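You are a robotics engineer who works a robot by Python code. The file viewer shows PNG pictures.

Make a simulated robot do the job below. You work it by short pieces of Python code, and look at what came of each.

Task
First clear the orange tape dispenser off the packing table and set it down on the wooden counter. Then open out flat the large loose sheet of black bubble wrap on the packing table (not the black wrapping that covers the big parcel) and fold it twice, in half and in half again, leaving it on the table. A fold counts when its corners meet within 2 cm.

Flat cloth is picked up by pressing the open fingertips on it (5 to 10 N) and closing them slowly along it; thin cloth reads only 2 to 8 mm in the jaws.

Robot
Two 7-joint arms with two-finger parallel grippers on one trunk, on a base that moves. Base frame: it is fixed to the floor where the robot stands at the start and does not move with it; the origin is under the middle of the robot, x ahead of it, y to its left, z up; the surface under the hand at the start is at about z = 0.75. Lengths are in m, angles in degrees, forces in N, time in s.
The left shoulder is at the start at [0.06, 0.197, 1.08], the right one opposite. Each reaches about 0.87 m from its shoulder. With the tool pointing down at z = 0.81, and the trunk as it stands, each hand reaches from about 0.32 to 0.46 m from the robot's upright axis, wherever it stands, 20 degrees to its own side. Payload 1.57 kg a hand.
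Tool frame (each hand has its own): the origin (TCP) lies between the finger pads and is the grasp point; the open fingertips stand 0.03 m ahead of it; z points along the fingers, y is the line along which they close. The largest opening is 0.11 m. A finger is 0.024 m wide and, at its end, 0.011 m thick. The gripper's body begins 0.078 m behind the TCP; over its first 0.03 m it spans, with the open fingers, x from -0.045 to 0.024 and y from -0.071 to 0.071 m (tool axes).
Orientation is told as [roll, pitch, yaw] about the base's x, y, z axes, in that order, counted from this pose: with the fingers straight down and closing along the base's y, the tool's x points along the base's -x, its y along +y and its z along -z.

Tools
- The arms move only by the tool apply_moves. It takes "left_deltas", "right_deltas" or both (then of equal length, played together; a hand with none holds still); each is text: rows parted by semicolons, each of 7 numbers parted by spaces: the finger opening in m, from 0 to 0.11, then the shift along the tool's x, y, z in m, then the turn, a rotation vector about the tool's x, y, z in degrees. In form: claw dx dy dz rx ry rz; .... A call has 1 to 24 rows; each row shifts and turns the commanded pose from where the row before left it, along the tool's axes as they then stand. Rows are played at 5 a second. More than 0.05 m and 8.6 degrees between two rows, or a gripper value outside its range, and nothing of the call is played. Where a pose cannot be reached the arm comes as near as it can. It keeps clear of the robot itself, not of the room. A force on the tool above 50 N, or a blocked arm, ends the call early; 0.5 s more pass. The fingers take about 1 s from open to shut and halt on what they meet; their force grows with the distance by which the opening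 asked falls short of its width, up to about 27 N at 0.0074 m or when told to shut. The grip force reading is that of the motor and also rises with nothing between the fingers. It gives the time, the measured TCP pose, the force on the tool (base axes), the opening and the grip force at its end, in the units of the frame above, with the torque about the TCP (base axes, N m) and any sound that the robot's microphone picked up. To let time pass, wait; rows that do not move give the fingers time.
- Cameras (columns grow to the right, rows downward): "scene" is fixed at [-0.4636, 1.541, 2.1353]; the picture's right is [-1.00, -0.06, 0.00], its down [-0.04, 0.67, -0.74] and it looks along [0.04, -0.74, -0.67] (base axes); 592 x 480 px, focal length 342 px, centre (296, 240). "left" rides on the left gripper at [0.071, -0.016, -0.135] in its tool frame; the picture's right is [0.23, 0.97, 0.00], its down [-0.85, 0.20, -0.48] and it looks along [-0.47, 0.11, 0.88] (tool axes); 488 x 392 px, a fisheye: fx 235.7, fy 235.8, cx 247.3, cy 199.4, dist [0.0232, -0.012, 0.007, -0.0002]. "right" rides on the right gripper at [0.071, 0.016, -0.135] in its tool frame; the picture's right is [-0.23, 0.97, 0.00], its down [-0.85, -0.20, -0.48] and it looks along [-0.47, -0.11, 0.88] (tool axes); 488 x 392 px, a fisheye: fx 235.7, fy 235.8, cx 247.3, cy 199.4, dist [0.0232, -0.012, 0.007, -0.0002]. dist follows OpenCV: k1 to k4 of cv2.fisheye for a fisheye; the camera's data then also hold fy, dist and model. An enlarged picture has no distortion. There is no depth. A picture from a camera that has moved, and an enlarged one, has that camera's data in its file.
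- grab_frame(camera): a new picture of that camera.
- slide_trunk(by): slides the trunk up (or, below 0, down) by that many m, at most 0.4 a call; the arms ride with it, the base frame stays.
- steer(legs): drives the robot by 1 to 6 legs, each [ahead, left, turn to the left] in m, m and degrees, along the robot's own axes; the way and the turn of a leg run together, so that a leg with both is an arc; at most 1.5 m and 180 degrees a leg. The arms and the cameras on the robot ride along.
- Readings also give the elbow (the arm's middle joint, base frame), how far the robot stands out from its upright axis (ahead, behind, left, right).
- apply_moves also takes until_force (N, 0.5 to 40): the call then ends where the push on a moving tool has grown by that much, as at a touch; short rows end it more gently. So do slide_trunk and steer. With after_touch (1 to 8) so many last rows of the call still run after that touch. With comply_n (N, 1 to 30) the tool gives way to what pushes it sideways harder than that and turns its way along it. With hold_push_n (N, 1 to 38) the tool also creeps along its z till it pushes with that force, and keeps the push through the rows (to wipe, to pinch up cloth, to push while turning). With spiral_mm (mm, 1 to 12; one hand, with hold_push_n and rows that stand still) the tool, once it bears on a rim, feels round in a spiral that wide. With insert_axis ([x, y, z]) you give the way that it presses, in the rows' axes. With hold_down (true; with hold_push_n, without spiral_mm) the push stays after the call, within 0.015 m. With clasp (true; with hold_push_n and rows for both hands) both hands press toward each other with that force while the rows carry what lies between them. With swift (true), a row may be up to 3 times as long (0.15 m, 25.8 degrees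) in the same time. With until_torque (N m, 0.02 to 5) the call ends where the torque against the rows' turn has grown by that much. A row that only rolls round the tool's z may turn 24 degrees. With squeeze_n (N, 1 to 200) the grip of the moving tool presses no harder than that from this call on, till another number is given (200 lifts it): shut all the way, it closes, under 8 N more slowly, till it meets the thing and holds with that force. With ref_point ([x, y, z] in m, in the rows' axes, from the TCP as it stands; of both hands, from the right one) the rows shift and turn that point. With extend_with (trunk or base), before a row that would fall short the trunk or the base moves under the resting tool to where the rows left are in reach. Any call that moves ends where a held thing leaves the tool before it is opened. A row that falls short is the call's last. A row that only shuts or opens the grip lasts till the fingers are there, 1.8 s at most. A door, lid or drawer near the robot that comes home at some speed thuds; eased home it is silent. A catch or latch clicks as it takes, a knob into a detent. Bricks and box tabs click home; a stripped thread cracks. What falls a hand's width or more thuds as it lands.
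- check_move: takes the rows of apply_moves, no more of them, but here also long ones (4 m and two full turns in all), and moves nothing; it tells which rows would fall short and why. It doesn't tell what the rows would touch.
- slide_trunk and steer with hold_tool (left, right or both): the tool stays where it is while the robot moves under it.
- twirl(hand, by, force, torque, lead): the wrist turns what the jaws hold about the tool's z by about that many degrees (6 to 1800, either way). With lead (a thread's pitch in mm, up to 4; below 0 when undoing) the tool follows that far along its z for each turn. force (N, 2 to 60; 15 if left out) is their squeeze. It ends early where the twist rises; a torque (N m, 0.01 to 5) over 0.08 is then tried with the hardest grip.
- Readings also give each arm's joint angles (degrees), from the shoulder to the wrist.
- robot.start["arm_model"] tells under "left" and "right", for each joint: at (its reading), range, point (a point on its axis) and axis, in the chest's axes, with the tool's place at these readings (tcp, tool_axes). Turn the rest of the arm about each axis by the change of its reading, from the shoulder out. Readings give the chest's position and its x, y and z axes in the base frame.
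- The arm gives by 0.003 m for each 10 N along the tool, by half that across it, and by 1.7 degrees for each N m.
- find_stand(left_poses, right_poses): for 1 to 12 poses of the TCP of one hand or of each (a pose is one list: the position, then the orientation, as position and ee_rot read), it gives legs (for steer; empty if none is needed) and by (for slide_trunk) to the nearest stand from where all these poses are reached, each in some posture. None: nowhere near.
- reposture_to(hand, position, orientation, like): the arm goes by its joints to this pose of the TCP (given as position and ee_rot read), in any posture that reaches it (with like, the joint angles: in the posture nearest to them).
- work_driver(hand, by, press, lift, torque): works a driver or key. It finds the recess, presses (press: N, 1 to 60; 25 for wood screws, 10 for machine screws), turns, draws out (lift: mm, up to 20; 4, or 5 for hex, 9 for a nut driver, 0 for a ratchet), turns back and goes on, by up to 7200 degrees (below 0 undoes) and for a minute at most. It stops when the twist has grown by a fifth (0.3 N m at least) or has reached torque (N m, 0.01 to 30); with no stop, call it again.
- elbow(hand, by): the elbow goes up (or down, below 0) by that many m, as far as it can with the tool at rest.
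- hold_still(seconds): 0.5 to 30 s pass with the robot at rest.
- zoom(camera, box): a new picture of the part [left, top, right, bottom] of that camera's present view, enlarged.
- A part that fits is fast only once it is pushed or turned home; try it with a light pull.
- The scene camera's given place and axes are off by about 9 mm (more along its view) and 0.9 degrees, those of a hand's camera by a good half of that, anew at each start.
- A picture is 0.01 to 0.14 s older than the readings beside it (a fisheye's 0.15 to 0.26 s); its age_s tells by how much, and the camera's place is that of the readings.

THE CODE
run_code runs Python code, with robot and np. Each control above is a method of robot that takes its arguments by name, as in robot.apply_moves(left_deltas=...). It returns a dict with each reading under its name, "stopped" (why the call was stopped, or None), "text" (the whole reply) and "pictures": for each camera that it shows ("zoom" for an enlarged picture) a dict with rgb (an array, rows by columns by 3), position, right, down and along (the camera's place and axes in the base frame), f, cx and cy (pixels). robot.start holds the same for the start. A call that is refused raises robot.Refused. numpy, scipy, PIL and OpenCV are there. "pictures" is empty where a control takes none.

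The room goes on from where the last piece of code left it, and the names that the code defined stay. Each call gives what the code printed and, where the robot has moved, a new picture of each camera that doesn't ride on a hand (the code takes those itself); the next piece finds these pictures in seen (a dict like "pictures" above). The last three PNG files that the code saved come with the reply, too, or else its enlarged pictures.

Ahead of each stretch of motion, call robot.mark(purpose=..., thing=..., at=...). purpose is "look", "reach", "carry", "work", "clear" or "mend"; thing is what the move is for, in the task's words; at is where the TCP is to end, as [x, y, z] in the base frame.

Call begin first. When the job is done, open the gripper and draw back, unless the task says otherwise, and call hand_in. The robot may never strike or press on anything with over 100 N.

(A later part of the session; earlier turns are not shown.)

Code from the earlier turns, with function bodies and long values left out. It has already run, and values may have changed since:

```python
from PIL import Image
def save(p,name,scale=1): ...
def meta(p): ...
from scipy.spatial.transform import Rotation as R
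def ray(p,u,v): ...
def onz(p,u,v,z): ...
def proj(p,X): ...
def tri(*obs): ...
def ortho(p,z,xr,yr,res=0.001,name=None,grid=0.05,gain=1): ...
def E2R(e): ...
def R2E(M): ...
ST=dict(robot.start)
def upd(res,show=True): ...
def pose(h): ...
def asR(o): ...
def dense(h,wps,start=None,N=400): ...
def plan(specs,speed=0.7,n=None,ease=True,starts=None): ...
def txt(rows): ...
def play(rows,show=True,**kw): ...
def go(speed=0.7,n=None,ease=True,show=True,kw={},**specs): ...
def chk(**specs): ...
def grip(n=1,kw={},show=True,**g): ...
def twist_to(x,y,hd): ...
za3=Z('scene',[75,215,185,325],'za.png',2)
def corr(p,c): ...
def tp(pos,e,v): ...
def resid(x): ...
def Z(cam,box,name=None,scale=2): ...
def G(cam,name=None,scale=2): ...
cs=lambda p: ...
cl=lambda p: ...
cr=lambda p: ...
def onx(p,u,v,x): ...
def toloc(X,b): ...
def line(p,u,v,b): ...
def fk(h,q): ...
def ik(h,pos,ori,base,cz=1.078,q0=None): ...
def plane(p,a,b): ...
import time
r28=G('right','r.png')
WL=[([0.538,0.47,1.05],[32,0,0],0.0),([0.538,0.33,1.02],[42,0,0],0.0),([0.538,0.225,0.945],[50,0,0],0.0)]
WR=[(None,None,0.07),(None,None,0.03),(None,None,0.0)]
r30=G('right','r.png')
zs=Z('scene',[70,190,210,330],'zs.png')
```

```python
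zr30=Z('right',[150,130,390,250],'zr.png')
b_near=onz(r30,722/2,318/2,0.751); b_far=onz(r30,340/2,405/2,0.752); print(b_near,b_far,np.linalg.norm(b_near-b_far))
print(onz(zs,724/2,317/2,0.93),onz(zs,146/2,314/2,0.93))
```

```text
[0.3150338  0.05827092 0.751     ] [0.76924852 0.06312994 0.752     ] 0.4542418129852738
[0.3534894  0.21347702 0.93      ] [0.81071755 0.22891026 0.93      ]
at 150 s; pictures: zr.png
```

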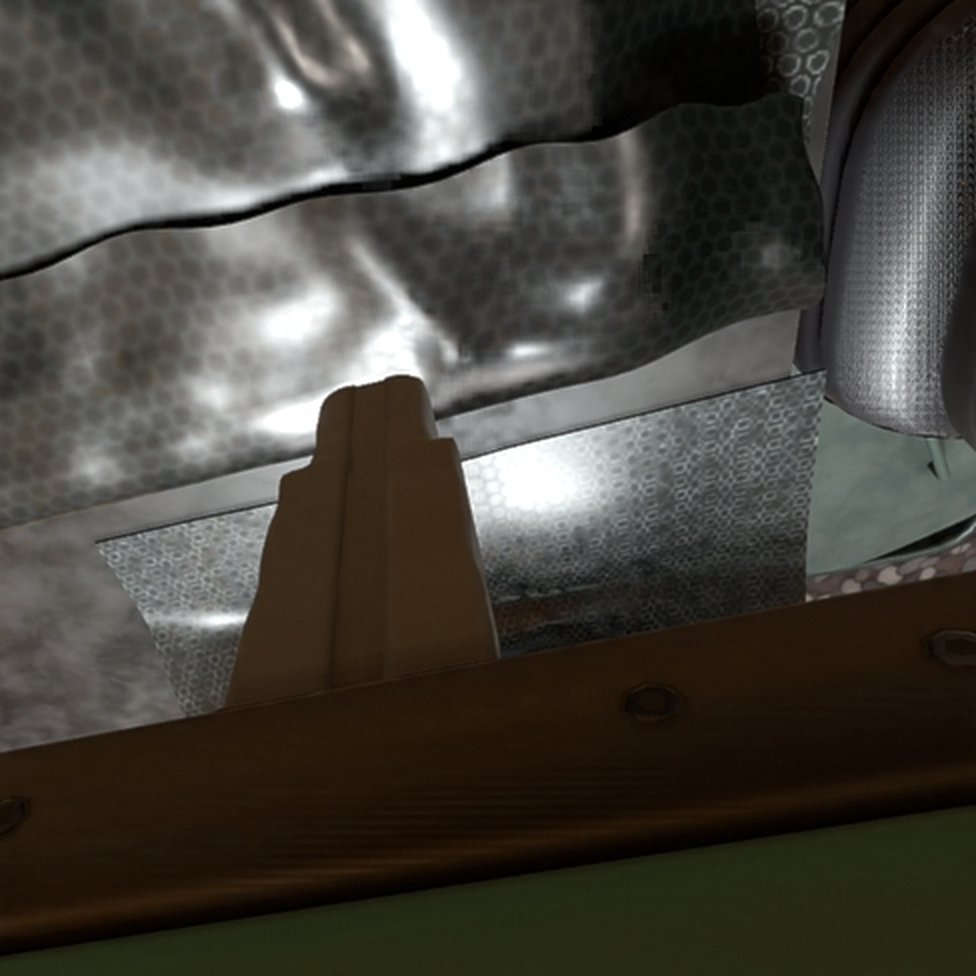

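```python
WL=[([0.541,0.155,0.875],[43,0,0],0.0),([0.542,0.112,0.81],[36,0,0.5],0.0)]
res=go(speed=0.35,left=WL)
time.sleep(0.6)
zr31=Z('right',[150,130,390,250],'zr.png'); l31=G('left','l.png')
zs=Z('scene',[85,215,185,305],'zs.png')
```

```text
t 153.0 stopped: None
  left [0.5433, 0.1101, 0.8121] [36.0, 0.2, 0.2] F [0.0, -0.3, -0.6] op 0.0049 gf 27.2 q [-28.8, 49.4, 7.1, 99.9, -40.3, 60.9, 63.8]
  right [0.54, -0.1734, 1.0355] [0.2, -15.3, 89.7] F [-0.2, 0.0, -0.3] op 0.0 gf 21.0 q [75.5, 47.5, 96.7, 109.2, -34.6, 73.8, -58.9]
  base [0.1102, 0.0203, 0.4] chest [0.1139, 0.0197, 1.0789]
   ["left joints allow a turn about the tool's z of: [250.0, 0.0]"]
at 153 s; pictures: scene, zr.png, l.png, zs.png
```

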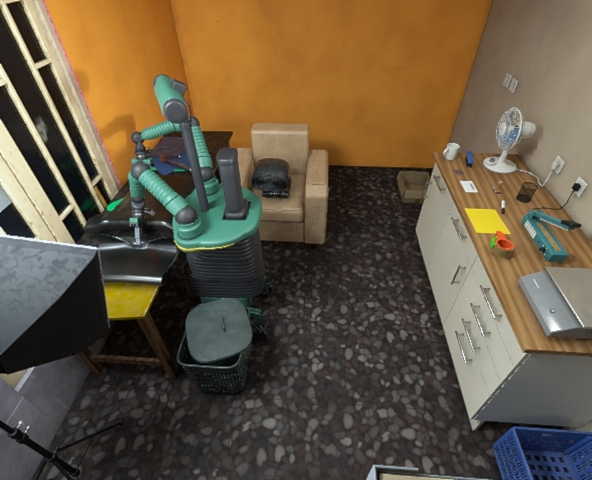

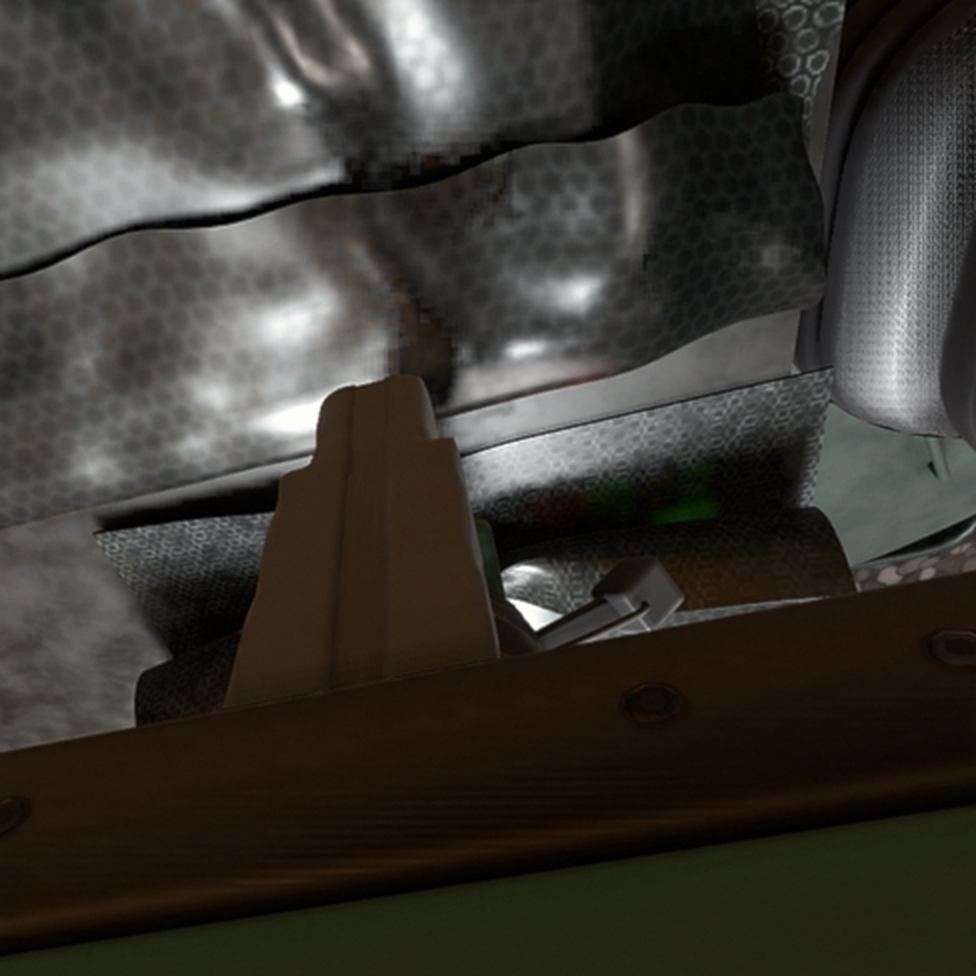

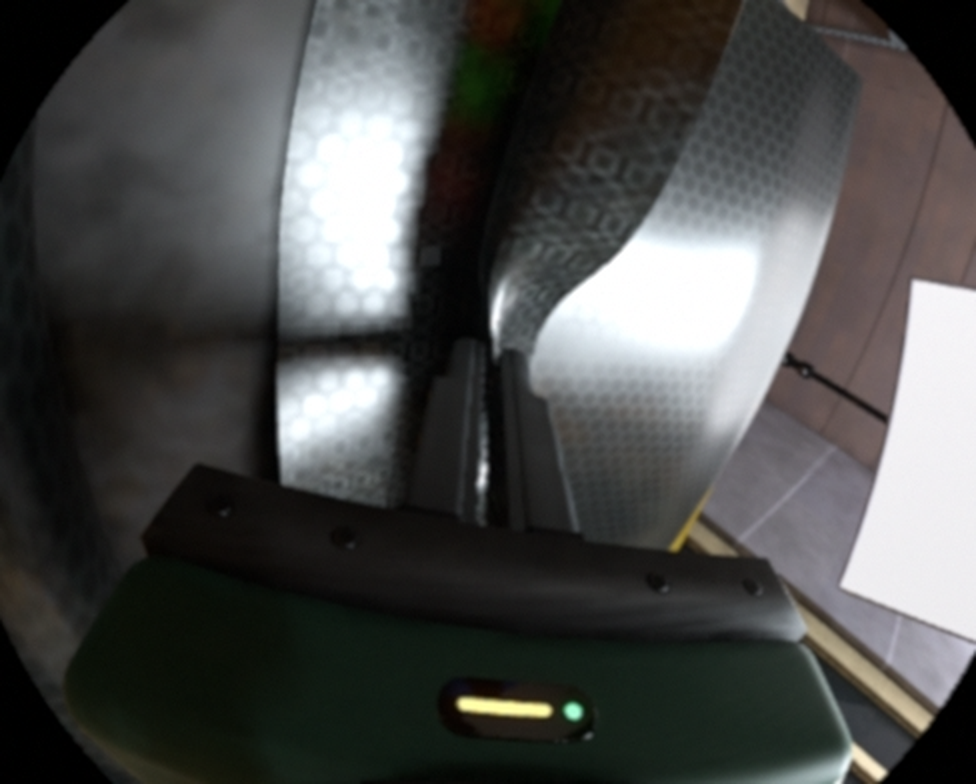

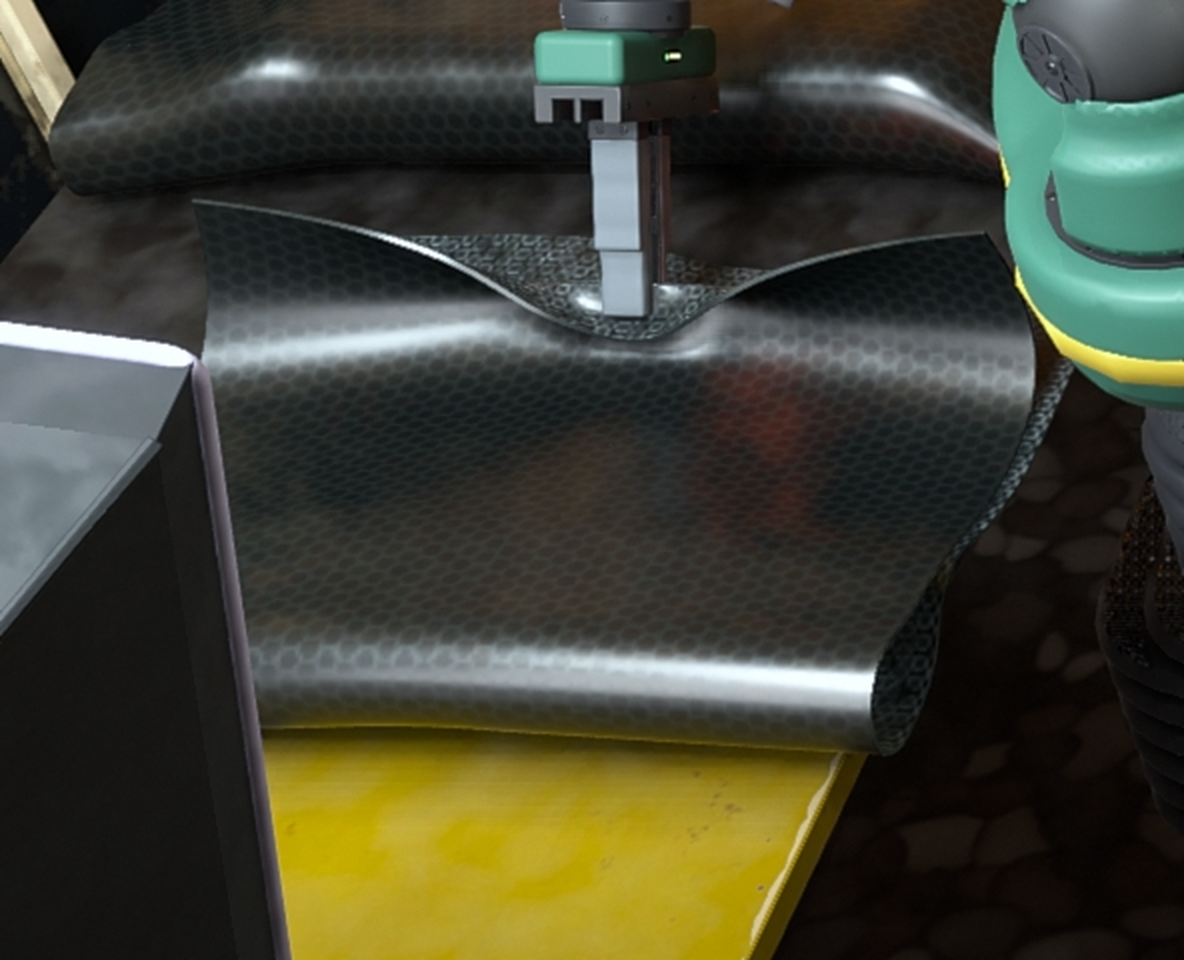

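```python
print('bottom',onz(zr31,832/2,366/2,0.751),onz(zr31,93/2,530/2,0.752), 'before',onz(zr30,824/2,370/2,0.751),onz(zr30,96/2,541/2,0.752))
print('bottom edge left cam',[onz(l31,u/2,v/2,0.752).round(4) for u,v in [(314,5),(285,160),(277,330),(278,480)]])
pts=[(985,232),(1005,260),(1022,295),(1034,345),(1033,390),(1022,435),(1000,490),(975,528),(950,562)]
for x in (0.308,0.314,0.32):
    Q=np.array([onx(zs,u/2,v/2,x) for u,v in pts]); s=np.r_[0,np.cumsum(np.linalg.norm(np.diff(Q,axis=0),axis=1))]
    print(x,Q[:,1:].round(3).tolist(),'landing',(Q[:,1]-s).round(3)[-4:])
pts=[(194,200),(200,245),(207,290),(206,335),(203,360)]
for x in (0.762,0.768,0.774):
    Q=np.array([onx(zs,u/2,v/2,x) for u,v in pts]); s=np.r_[0,np.cumsum(np.linalg.norm(np.diff(Q,axis=0),axis=1))]
    print(x,Q[:,1:].round(3).tolist(),'landing',(Q[:,1]-s).round(3)[-2:])
print('curl',onz(zr31,815/2,508/2,0.775),onz(zr31,140/2,680/2,0.775))
```

```text
bottom [0.30971699 0.05623061 0.751     ] [0.76492498 0.0551568  0.752     ] before [0.31394813 0.05786684 0.751     ] [0.76759016 0.06463149 0.752     ]
bottom edge left cam [array([0.4256, 0.0571, 0.752 ]), array([0.4771, 0.0576, 0.752 ]), array([0.5365, 0.0601, 0.752 ]), array([0.6059, 0.0603, 0.752 ])]
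0.308 [[0.173, 0.892], [0.163, 0.863], [0.157, 0.834], [0.162, 0.802], [0.178, 0.783], [0.204, 0.775], [0.242, 0.773], [0.277, 0.78], [0.309, 0.789]] landing [0.06  0.06  0.059 0.058]
0.314 [[0.162, 0.882], [0.152, 0.853], [0.147, 0.823], [0.151, 0.791], [0.167, 0.773], [0.193, 0.764], [0.232, 0.762], [0.267, 0.769], [0.3, 0.778]] landing [0.048 0.048 0.047 0.046]
0.32 [[0.151, 0.872], [0.141, 0.843], [0.136, 0.813], [0.141, 0.781], [0.157, 0.762], [0.183, 0.754], [0.222, 0.751], [0.257, 0.759], [0.29, 0.768]] landing [0.037 0.037 0.036 0.035]
0.762 [[0.131, 0.861], [0.142, 0.839], [0.153, 0.816], [0.169, 0.798], [0.18, 0.789]] landing [0.095 0.092]
0.768 [[0.124, 0.854], [0.135, 0.832], [0.146, 0.809], [0.163, 0.791], [0.173, 0.782]] landing [0.088 0.085]
0.774 [[0.117, 0.848], [0.128, 0.826], [0.139, 0.803], [0.156, 0.785], [0.166, 0.776]] landing [0.081 0.077]
curl [0.31865737 0.14570111 0.775     ] [0.78751528 0.18281533 0.775     ]
at 153 s; pictures: none, as the robot has not moved
```

```python
robot.mark(purpose='clear',thing='large loose sheet of black bubble wrap',at=[0.52,0.12,0.98])
res=go(n=4,ease=False,left=[([0.539,0.109,0.814],None,0.04)],show=False)
res=go(speed=0.4,left=[([0.539,0.06,0.885],[36,0,0],0.045),([0.53,0.08,0.97],[20,0,0],0.045)])
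time.sleep(0.6)
zr32=Z('right',[150,130,390,250],'zr.png'); l32=G('left','l.png')
zs=Z('scene',[85,215,185,305],'zs.png')
```

```text
t 157.2 stopped: None
  left [0.5306, 0.0821, 0.9698] [19.7, -0.1, -0.2] F [1.1, -0.1, -0.2] op 0.0441 gf 0.1 q [-13.5, 23.0, 22.4, 104.6, -26.9, 68.0, 47.9]
  right [0.5399, -0.1731, 1.0356] [0.2, -15.3, 89.7] F [0.2, -0.4, 0.5] op 0.0 gf 21.8 q [75.5, 47.5, 96.7, 109.1, -34.6, 73.9, -58.9]
  base [0.1102, 0.0203, 0.4] chest [0.1144, 0.0203, 1.0782]
   ["left joints allow a turn about the tool's z of: [250.0, -110.0]"]
at 157 s; pictures: scene, zr.png, l.png, zs.png
```

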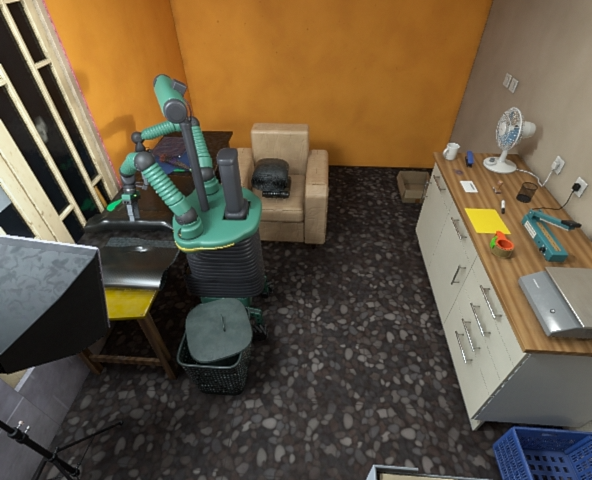

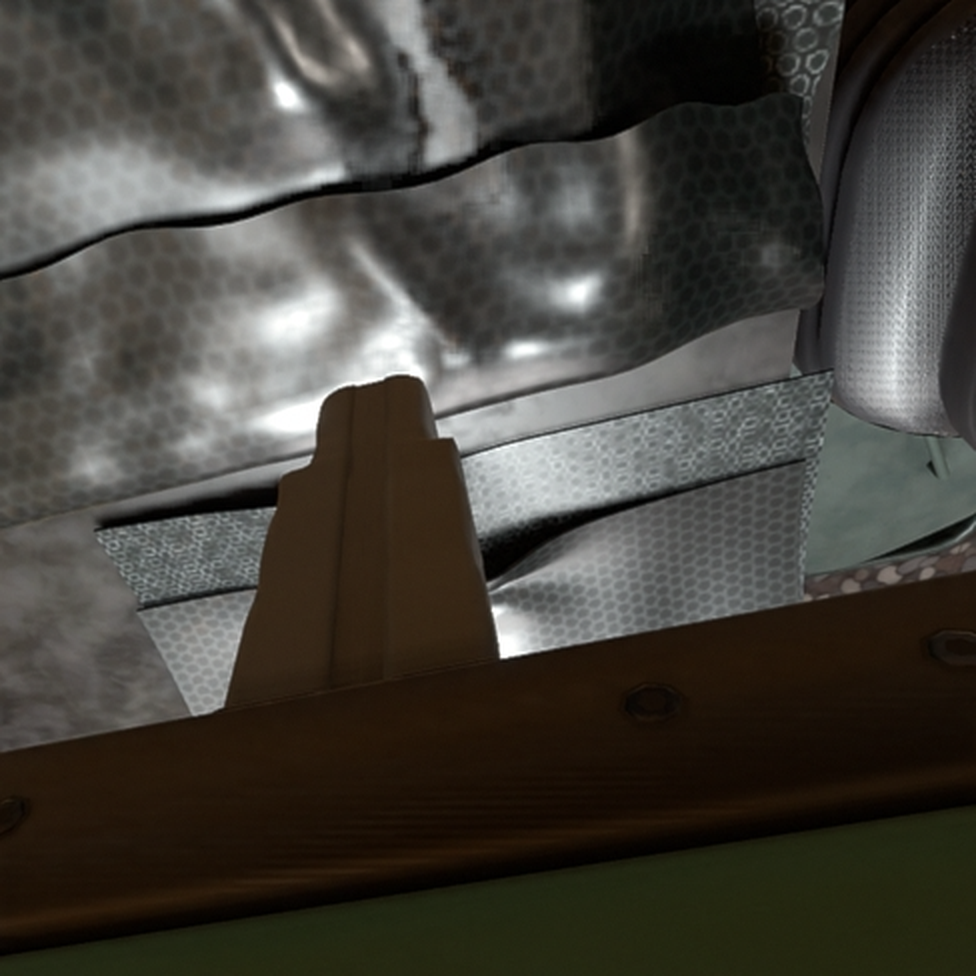

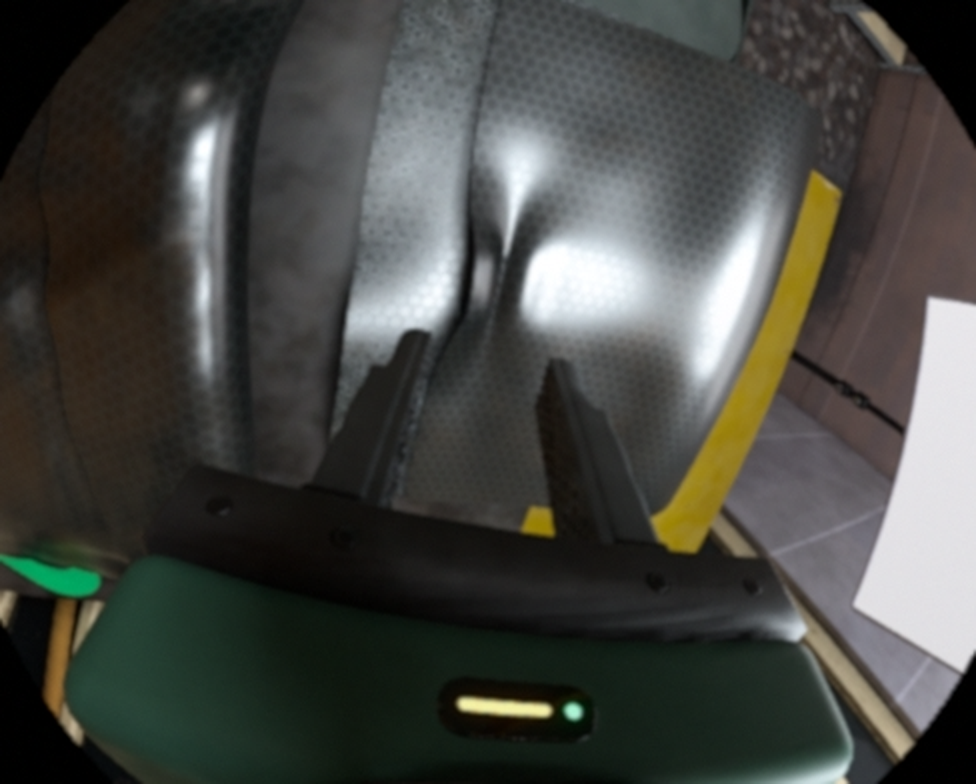

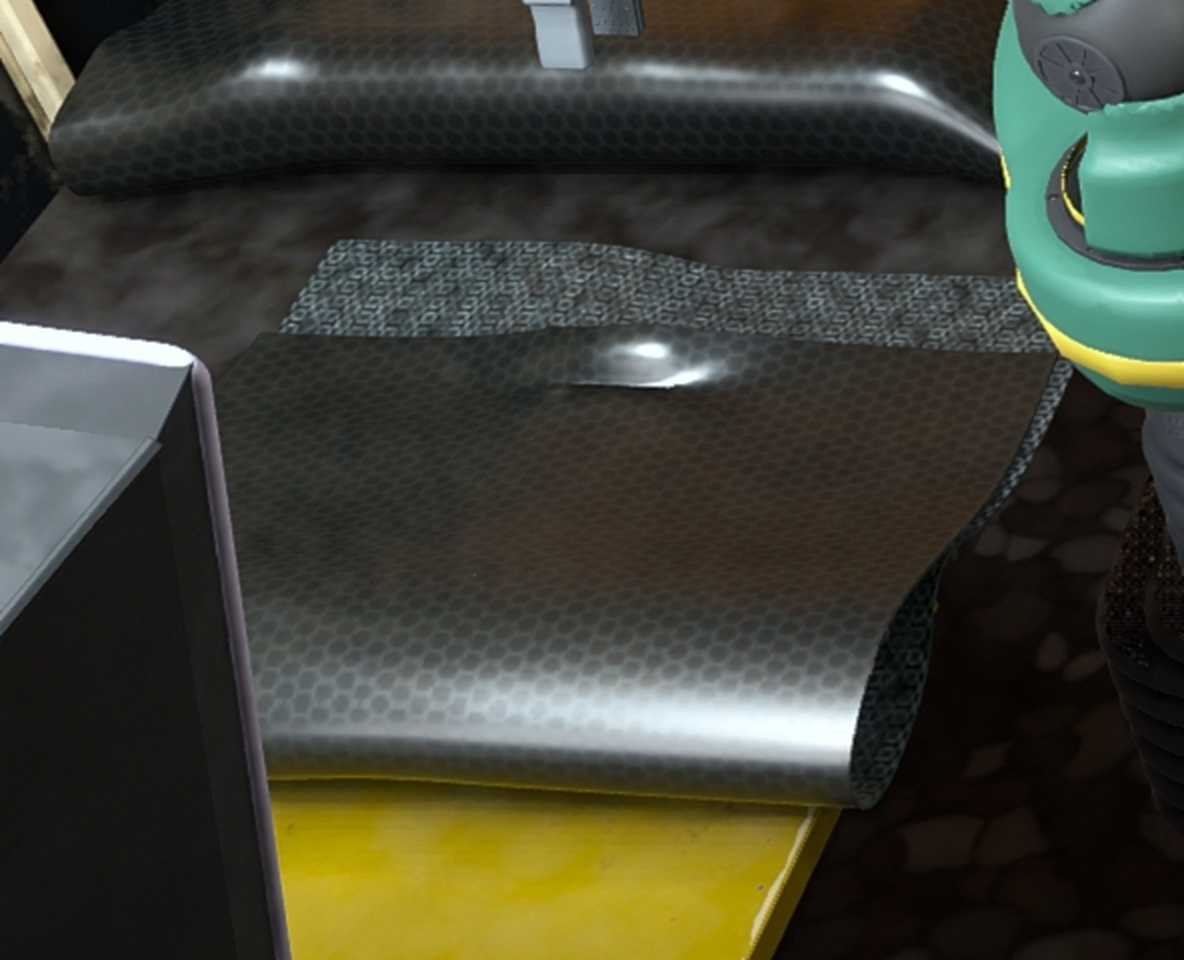

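```python
print('bottom far',tri((zr32,95/2,529/2),(zs,333/2,240/2)))
print('top far',tri((zr32,138/2,609/2),(zs,262/2,333/2)))
print('top near',tri((zr32,803/2,460/2),(zs,1057/2,352/2)))
print('bottom near',onz(zr32,833/2,369/2,0.751))
print('top edge',[onz(l32,u/2,v/2,0.757).round(3) for u,v in [(496,5),(472,170),(468,260),(455,325),(430,375),(400,500)]])
print('groove',tri((l32,503/2,270/2),(zs,640/2,386/2)),'lip',onz(l32,483/2,280/2,0.768))
print('bottom edge',[onz(l32,u/2,v/2,0.752).round(3) for u,v in [(400,5),(365,180),(345,320),(330,440)]])
```

```text
bottom far (array([0.7603, 0.0499, 0.7594]), [0.0014, 0.0014])
top far (array([0.766 , 0.1272, 0.7593]), [0.0003, 0.0003])
top near (array([0.3202, 0.1207, 0.7564]), [0.0007, 0.0007])
bottom near [0.30855087 0.05905835 0.751     ]
top edge [array([0.338, 0.119, 0.757]), array([0.461, 0.131, 0.757]), array([0.529, 0.142, 0.757]), array([0.582, 0.143, 0.757]), array([0.628, 0.13 , 0.757]), array([0.766, 0.121, 0.757])]
groove (array([0.5312, 0.1682, 0.7677]), [0.0009, 0.0009]) lip [0.54004885 0.15357436 0.768     ]
bottom edge [array([0.354, 0.056, 0.752]), array([0.481, 0.057, 0.752]), array([0.586, 0.057, 0.752]), array([0.697, 0.051, 0.752])]
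at 157 s; pictures: none, as the robot has not moved
```

```python
robot.mark(purpose='mend',thing='large loose sheet of black bubble wrap',at=[0.533,0.108,0.787])
res=go(speed=0.6,left=[([0.541,0.172,0.86],[4,0,0],0.005),([0.542,0.18,0.805],[0,0,0],0.0)],show=False)
res=go(n=6,ease=False,kw=dict(until_force=2.5),left=[([0.542,0.18,0.778],[0,0,0],0.0)])
p,M=pose('left')
if 0.78<p[2]<0.797:
    res=go(n=8,ease=False,kw=dict(hold_push_n=2.5),left=[(p+[-0.009,-0.068,0],M,0.0)])
time.sleep(0.5)
zr33=Z('right',[150,130,390,250],'zr.png')
zs=Z('scene',[85,215,185,305],'zs.png')
```

```text
t 161.0 stopped: stopped in row 6 (left hand): the force on the tool changed by as much as was asked; the commanded pose now lies on the row's line, as far along as the tool got
  left [0.5416, 0.1803, 0.7876] [0.0, 0.0, 0.2] F [0.8, 0.5, 3.4] op 0.0 gf 19.5 q [8.1, 39.2, 16.7, 119.3, -25.5, 25.0, 28.3]
  right [0.54, -0.1731, 1.0355] [0.2, -15.3, 89.7] F [0.3, 0.6, -0.7] op 0.0 gf 21.1 q [75.5, 47.6, 96.7, 109.2, -34.6, 73.9, -59.0]
  base [0.1102, 0.0203, 0.4] chest [0.1149, 0.0211, 1.0786]
   ["left joints allow a turn about the tool's z of: [230.0, -200.0]", "stopped in row 6 (left hand): the force on the tool changed by as much as was asked; the commanded pose now lies on the row's line, as far along as the tool got"]
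t 163.1 stopped: None
  left [0.5336, 0.1112, 0.7872] [0.2, 0.1, 0.2] F [0.1, -0.7, 3.2] op 0.0 gf 19.5 q [-3.5, 39.5, 15.7, 118.2, -23.9, 25.4, 37.4]
  right [0.5398, -0.1735, 1.0356] [0.2, -15.3, 89.7] F [0.5, 0.6, -0.7] op 0.0 gf 21.6 q [75.5, 47.6, 96.7, 109.2, -34.6, 73.9, -59.0]
  base [0.1102, 0.0203, 0.4] chest [0.1133, 0.0205, 1.0787]
   ["left joints allow a turn about the tool's z of: [240.0, -130.0]"]
at 164 s; pictures: scene, zr.png, zs.png
```

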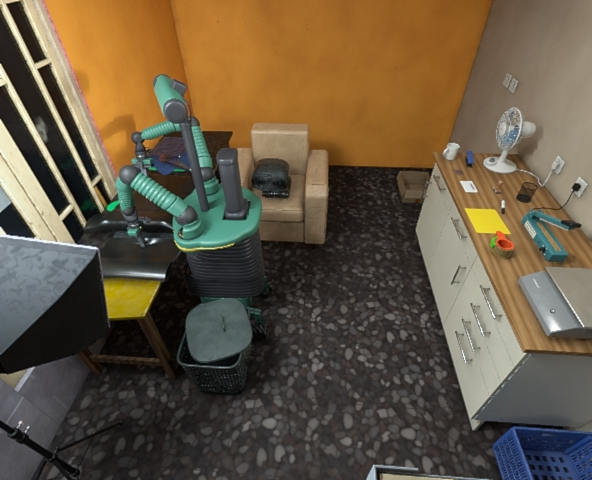

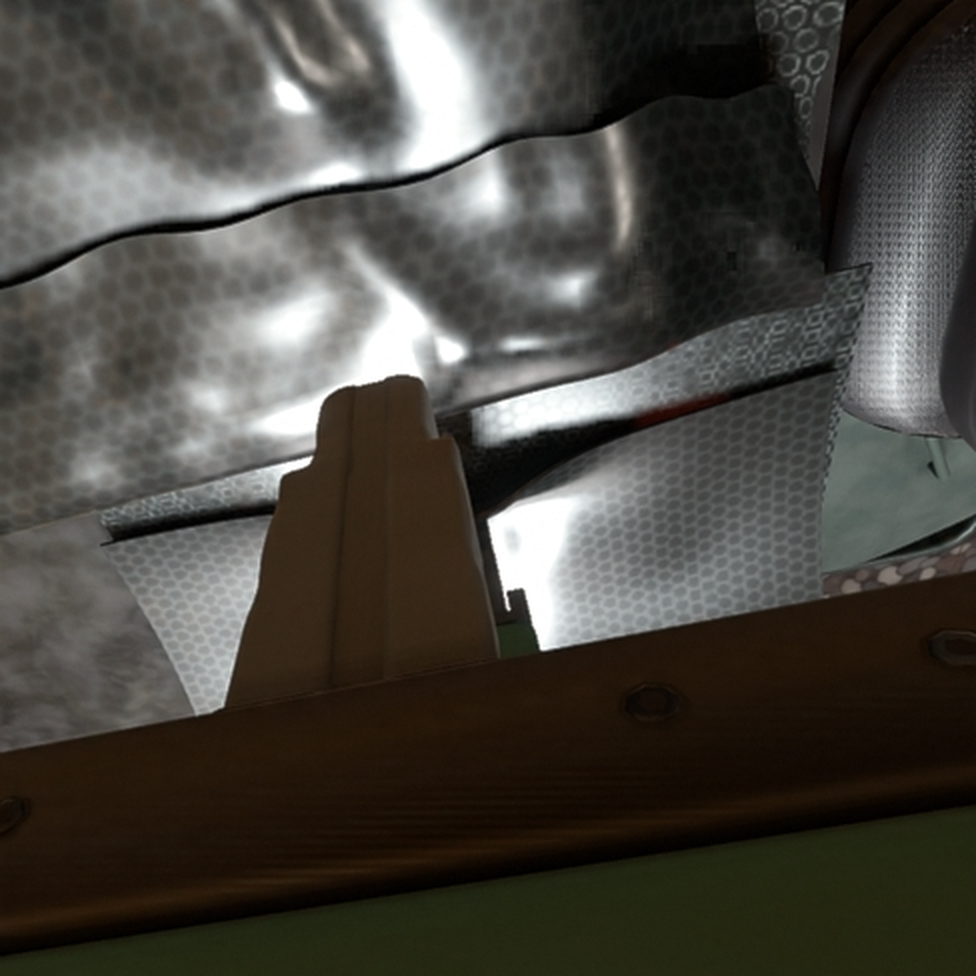

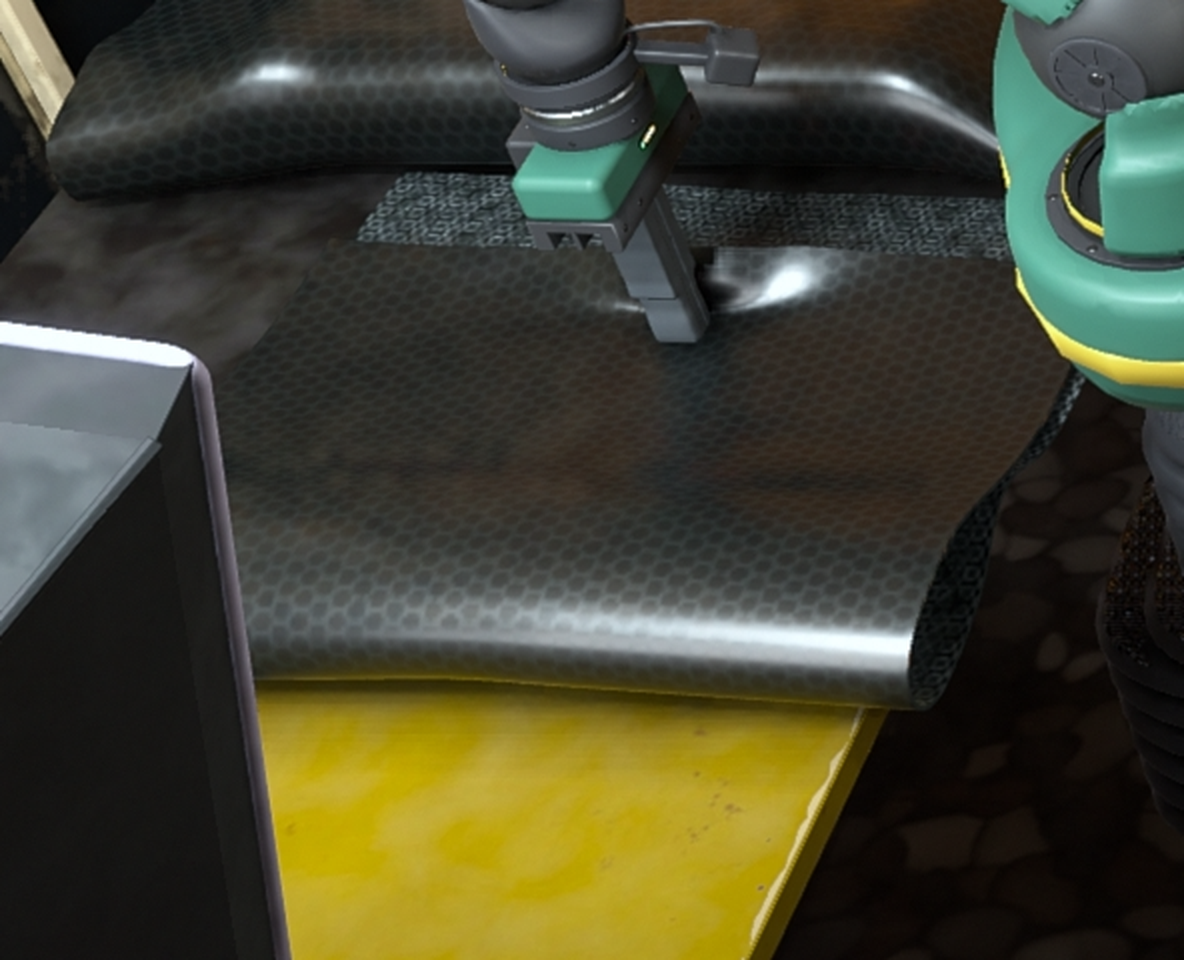

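```python
zp=Z('scene',[75,215,185,325])
a_=za3['rgb'][:130].astype('uint8'); b_=zp['rgb'][:130].astype('uint8')
g=lambda a:(255*(a/255.)**0.55).astype('uint8')
Image.fromarray(np.vstack([g(a_),g(b_)])).resize((1480,650),Image.LANCZOS).save('o1.png')
r33=G('right','r.png')
print('bottom near',onz(zr33,872/2,264/2,0.751),'bottom far',onz(zs,400/2,173/2,0.755))
print('top near',onz(zr33,832/2,373/2,0.757),'top far',tri((zr33,102/2,544/2),(zs,333/2,240/2)))
print('seam',onz(r30,635/2,187/2,0.815),onz(r30,205/2,437/2,0.76))
```

```text
bottom near [ 0.29731906 -0.0049719   0.751     ] bottom far [ 0.75353192 -0.01516292  0.755     ]
top near [0.31206201 0.05637492 0.757     ] top far (array([0.7564, 0.0563, 0.766 ]), [0.0001, 0.0001])
seam [ 0.42690022 -0.13676622  0.815     ] [0.98084791 0.0556678  0.76      ]
at 164 s; pictures: o1.png, r.png
```

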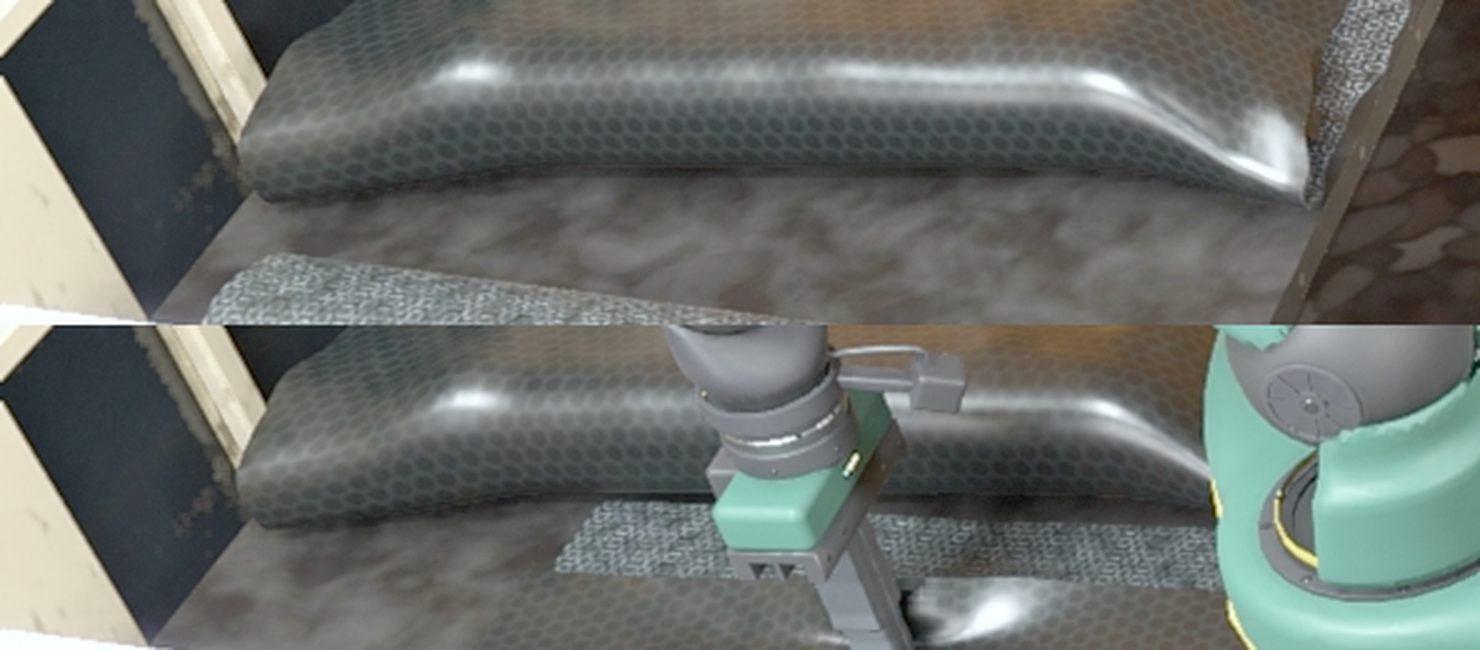

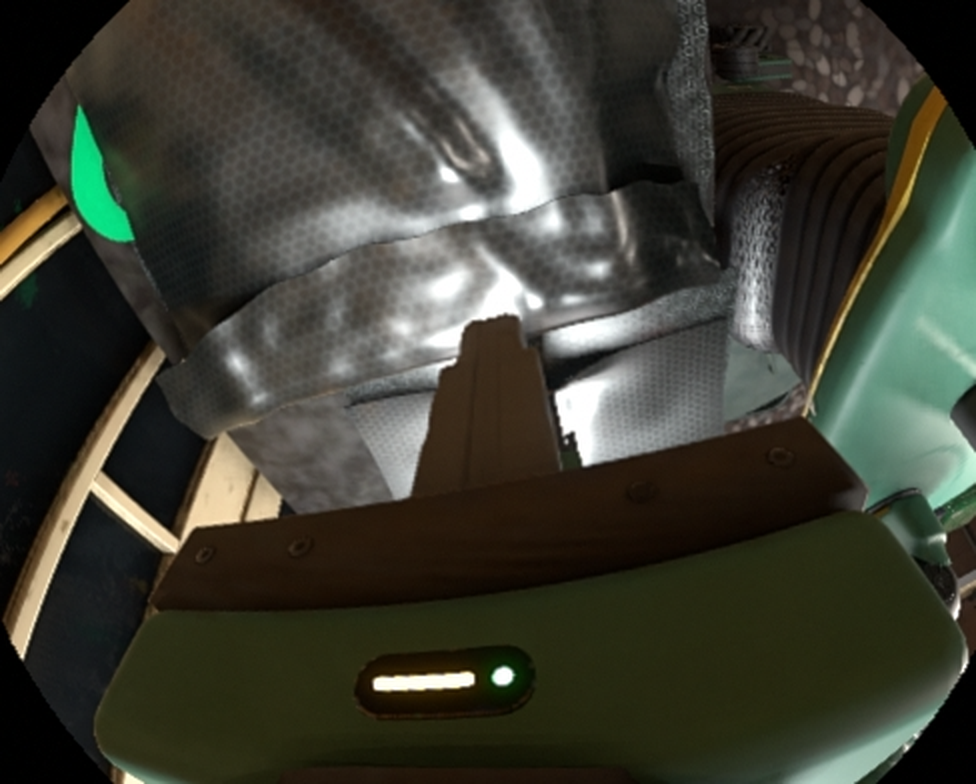

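```python
robot.mark(purpose='mend',thing='large loose sheet of black bubble wrap',at=[0.537,0.195,0.787])
p,M=pose('left')
res=go(n=9,ease=False,kw=dict(hold_push_n=2.5),left=[(p+[0.003,0.084,0],M,0.0)])
res=go(speed=0.5,left=[([0.537,0.19,0.83],[8,0,0],0.01),([0.535,0.11,0.865],[35,0,0],0.045)])
time.sleep(0.6)
zr34=Z('right',[150,130,390,250],'zr.png'); l34=G('left','l.png')
zs=Z('scene',[85,215,185,305],'zs.png')
```

```text
t 166.1 stopped: None
  left [0.5369, 0.1953, 0.7879] [-0.1, 0.1, 0.2] F [0.9, 0.3, 2.0] op 0.0 gf 18.7 q [10.0, 38.4, 16.0, 120.7, -24.8, 23.9, 25.4]
  right [0.5398, -0.1733, 1.0356] [0.2, -15.3, 89.7] F [0.1, -0.3, -0.8] op 0.0 gf 21.1 q [75.5, 47.6, 96.7, 109.2, -34.6, 73.9, -59.0]
  base [0.1102, 0.0203, 0.4] chest [0.1133, 0.0208, 1.0787]
   ["left joints allow a turn about the tool's z of: [230.0, -200.0]"]
t 169.1 stopped: None
  left [0.5343, 0.1089, 0.8633] [35.2, -0.3, -0.2] F [0.8, -0.3, 0.2] op 0.0447 gf 0.1 q [-25.5, 40.9, 12.1, 104.0, -40.2, 65.1, 62.7]
  right [0.54, -0.1732, 1.0356] [0.2, -15.3, 89.7] F [0.3, 0.2, 0.0] op 0.0 gf 21.2 q [75.5, 47.5, 96.7, 109.3, -34.6, 73.8, -58.9]
  base [0.1102, 0.0202, 0.4] chest [0.1136, 0.0202, 1.0792]
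   ["left joints allow a turn about the tool's z of: [250.0, -10.0]"]
at 169 s; pictures: scene, zr.png, l.png, zs.png
```

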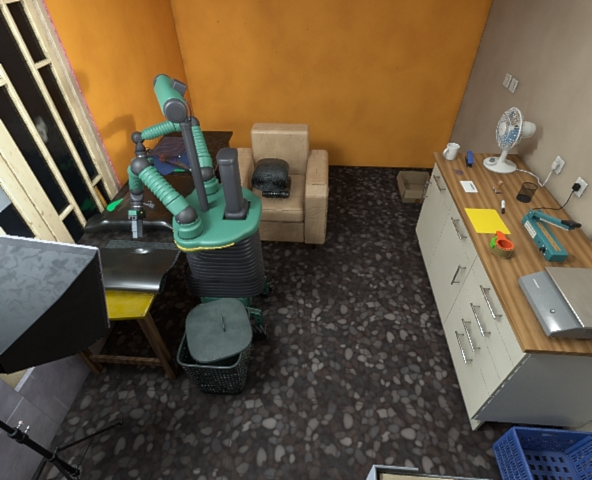

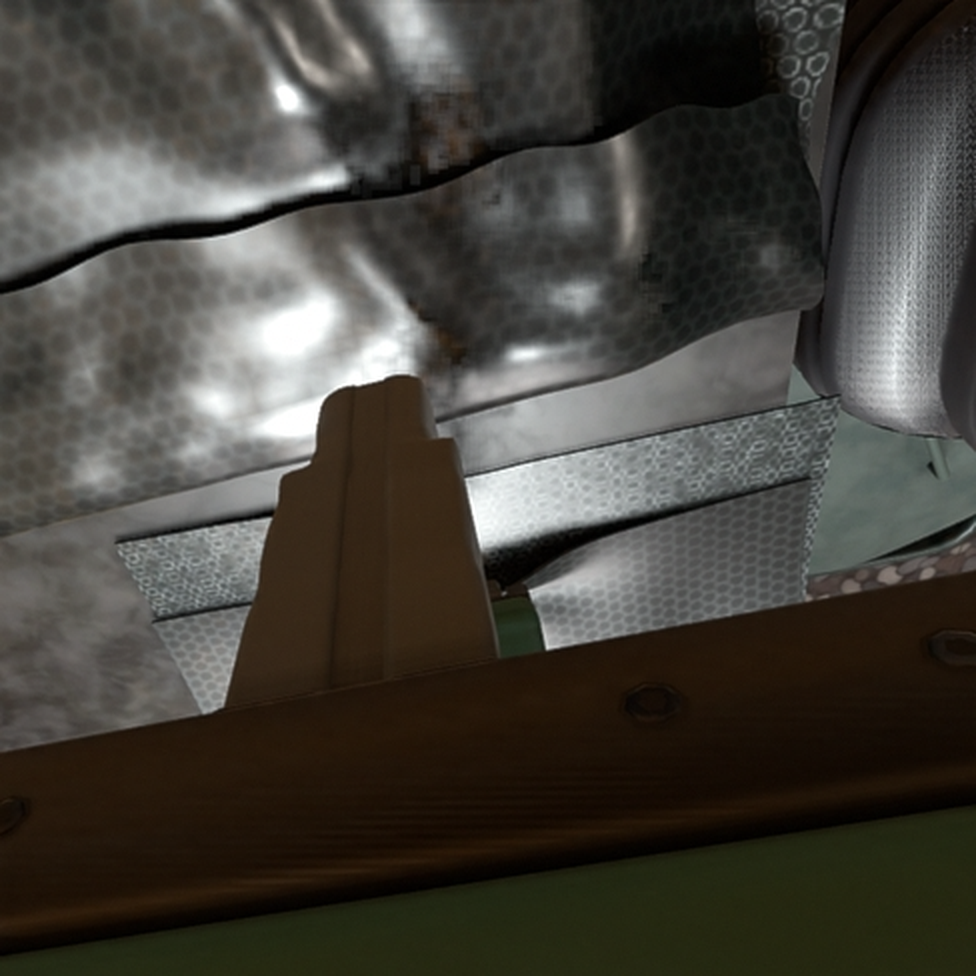

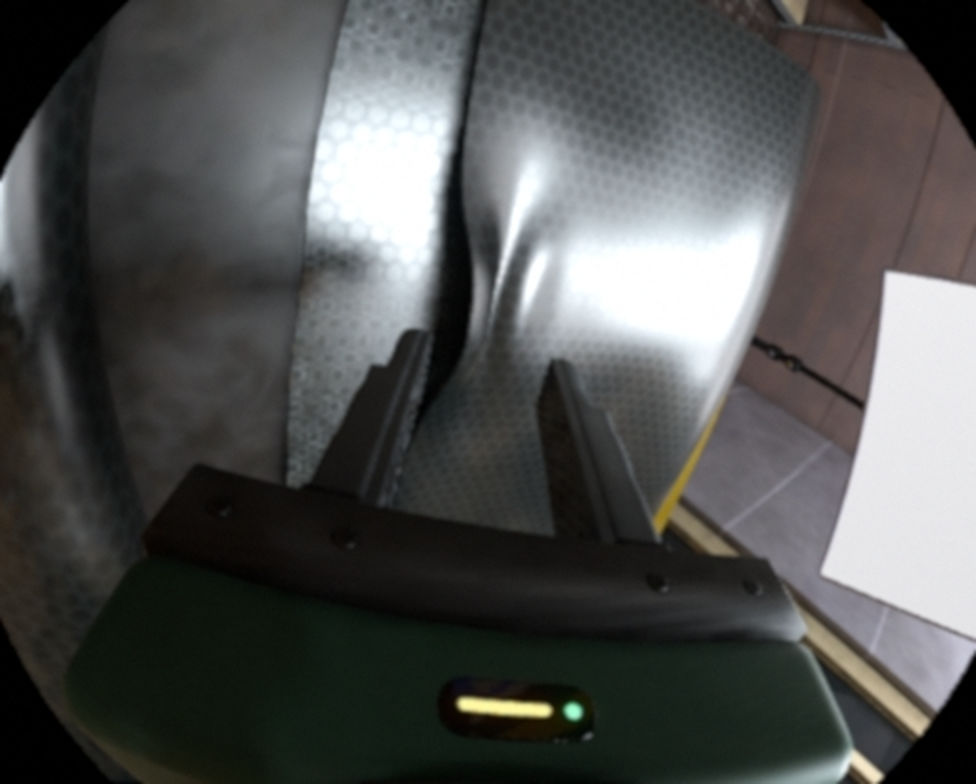

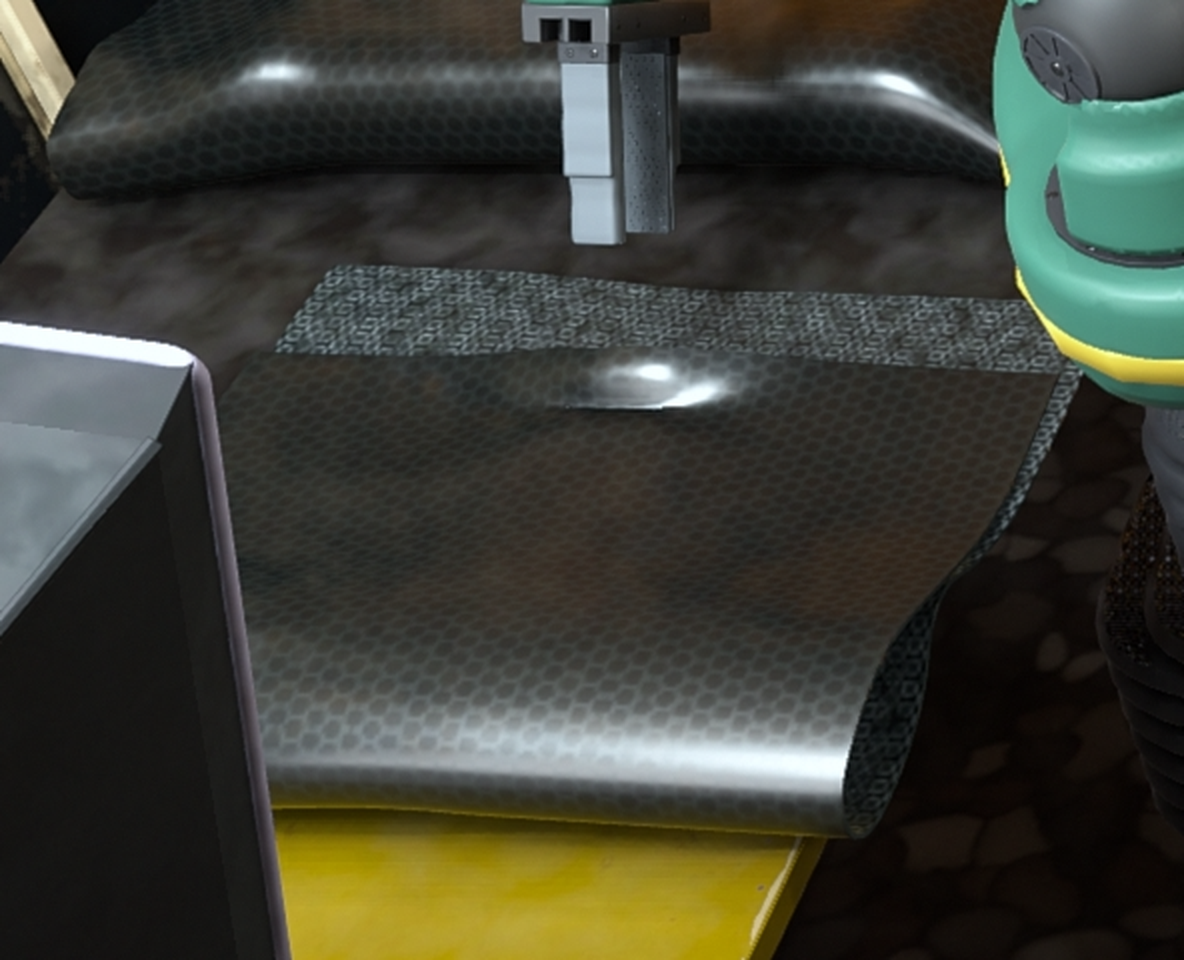

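```python
def curve_match(pA,ptsA,pB,ptsB,zr=(0.745,0.86)):
    B=np.array(ptsB,float)/2; B=np.vstack([np.linspace(B[i],B[i+1],60) for i in range(len(B)-1)]);out=[]
    for u,v in ptsA:
        zz=np.arange(zr[0],zr[1],0.0005);X=np.array([onz(pA,u/2,v/2,z) for z in zz]);uv=proj(pB,X)
        d=np.linalg.norm(uv[:,None]-B[None],axis=2).min(1);i=d.argmin();out.append(np.r_[X[i],d[i]].round(4))
    return np.array(out)
sc=[(1058,375),(900,367),(780,357),(700,350),(620,347),(550,349),(480,354),(380,354),(255,351)]
print(curve_match(l34,[(485,5),(468,120),(463,180),(470,240),(472,290),(466,340),(445,385),(420,420)],zs,sc))
print('groove',tri((l34,497/2,290/2),(zs,640/2,408/2)))
print('bottom far',tri((zr34,116/2,543/2),(zs,330/2,265/2)),'top far',tri((zr34,154/2,622/2),(zs,257/2,351/2)))
print('top near',tri((zr34,808/2,478/2),(zs,1058/2,375/2)),'bottom near',onz(zr34,840/2,395/2,0.751))
```

```text
[[0.3798 0.1393 0.759  0.1306]
 [0.4391 0.1419 0.765  0.2422]
 [0.4679 0.1438 0.7695 0.0824]
 [0.4953 0.1497 0.7775 0.3745]
 [0.519  0.1537 0.7825 0.1494]
 [0.5453 0.1554 0.7845 0.2117]
 [0.5743 0.1521 0.779  0.1629]
 [0.6013 0.1457 0.7705 0.2984]]
groove (array([0.5255, 0.1834, 0.7658]), [0.0011, 0.0011])
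bottom far (array([0.7553, 0.0674, 0.7562]), [0.0013, 0.0013]) top far (array([0.7612, 0.1423, 0.76  ]), [0.0004, 0.0004])
top near (array([0.3148, 0.138 , 0.7555]), [0.001, 0.001]) bottom near [0.30207165 0.07947043 0.751     ]
at 169 s; pictures: none, as the robot has not moved
```

```python
robot.mark(purpose='mend',thing='large loose sheet of black bubble wrap',at=[0.538,0.156,0.801])
res=go(speed=0.3,left=[([0.538,0.157,0.8005],[35,0,0],0.036)])
l35=G('left','l0.png')
if not res['stopped']:
    res=grip(left=0.0)
if not res['stopped'] and ST['left_opening']>0.0015:
    robot.mark(purpose='work',thing='large loose sheet of black bubble wrap',at=[0.529,0.089,0.801])
    res=go(speed=0.25,left=[([0.537,0.147,0.84],[37,0,0],0.0),([0.53,0.092,0.84],[37,0,0],0.0),([0.529,0.085,0.812],[35,0,0],0.0)])
time.sleep(0.6)
zr35=Z('right',[150,130,390,250],'zr.png'); l36=G('left','l.png')
zs=Z('scene',[85,215,185,305],'zs.png')
```

```text
t 171.0 stopped: None
  left [0.5376, 0.1566, 0.8002] [35.0, 0.5, 0.0] F [0.3, -0.8, 0.5] op 0.04 gf 0.2 q [-23.0, 47.5, 7.4, 107.4, -45.5, 54.7, 65.1]
  right [0.5401, -0.1733, 1.0355] [0.2, -15.3, 89.7] F [-0.5, -0.2, -0.2] op 0.0 gf 21.3 q [75.5, 47.5, 96.7, 109.3, -34.6, 73.8, -58.9]
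  base [0.1102, 0.0203, 0.4] chest [0.1137, 0.0203, 1.0792]
   ["left joints allow a turn about the tool's z of: [250.0, -30.0]"]
t 171.7 stopped: None
  left [0.5376, 0.1582, 0.7991] [34.8, 0.5, 0.0] F [-0.7, -0.4, -0.5] op 0.0036 gf 26.8 q [-22.7, 47.3, 7.5, 107.5, -45.3, 54.4, 64.8]
  right [0.54, -0.1734, 1.0355] [0.2, -15.3, 89.7] F [-0.3, -0.4, -0.2] op 0.0 gf 21.3 q [75.5, 47.5, 96.7, 109.3, -34.6, 73.8, -58.9]
  base [0.1102, 0.0203, 0.4] chest [0.1137, 0.0202, 1.0792]
   ["left joints allow a turn about the tool's z of: [250.0, -30.0]"]
t 174.5 stopped: None
  left [0.528, 0.0855, 0.8129] [35.1, -0.2, -0.2] F [0.7, -1.4, 0.5] op 0.0036 gf 26.8 q [-26.8, 49.3, 14.3, 100.4, -43.3, 63.8, 69.2]
  right [0.5402, -0.1734, 1.0355] [0.2, -15.3, 89.7] F [-0.2, -0.2, 0.1] op 0.0 gf 21.3 q [75.5, 47.5, 96.7, 109.3, -34.6, 73.7, -58.9]
  base [0.1102, 0.0203, 0.4] chest [0.1154, 0.0208, 1.0785]
   ["left joints allow a turn about the tool's z of: [260.0, 0.0]"]
at 175 s; pictures: scene, zr.png, l.png, zs.png
```

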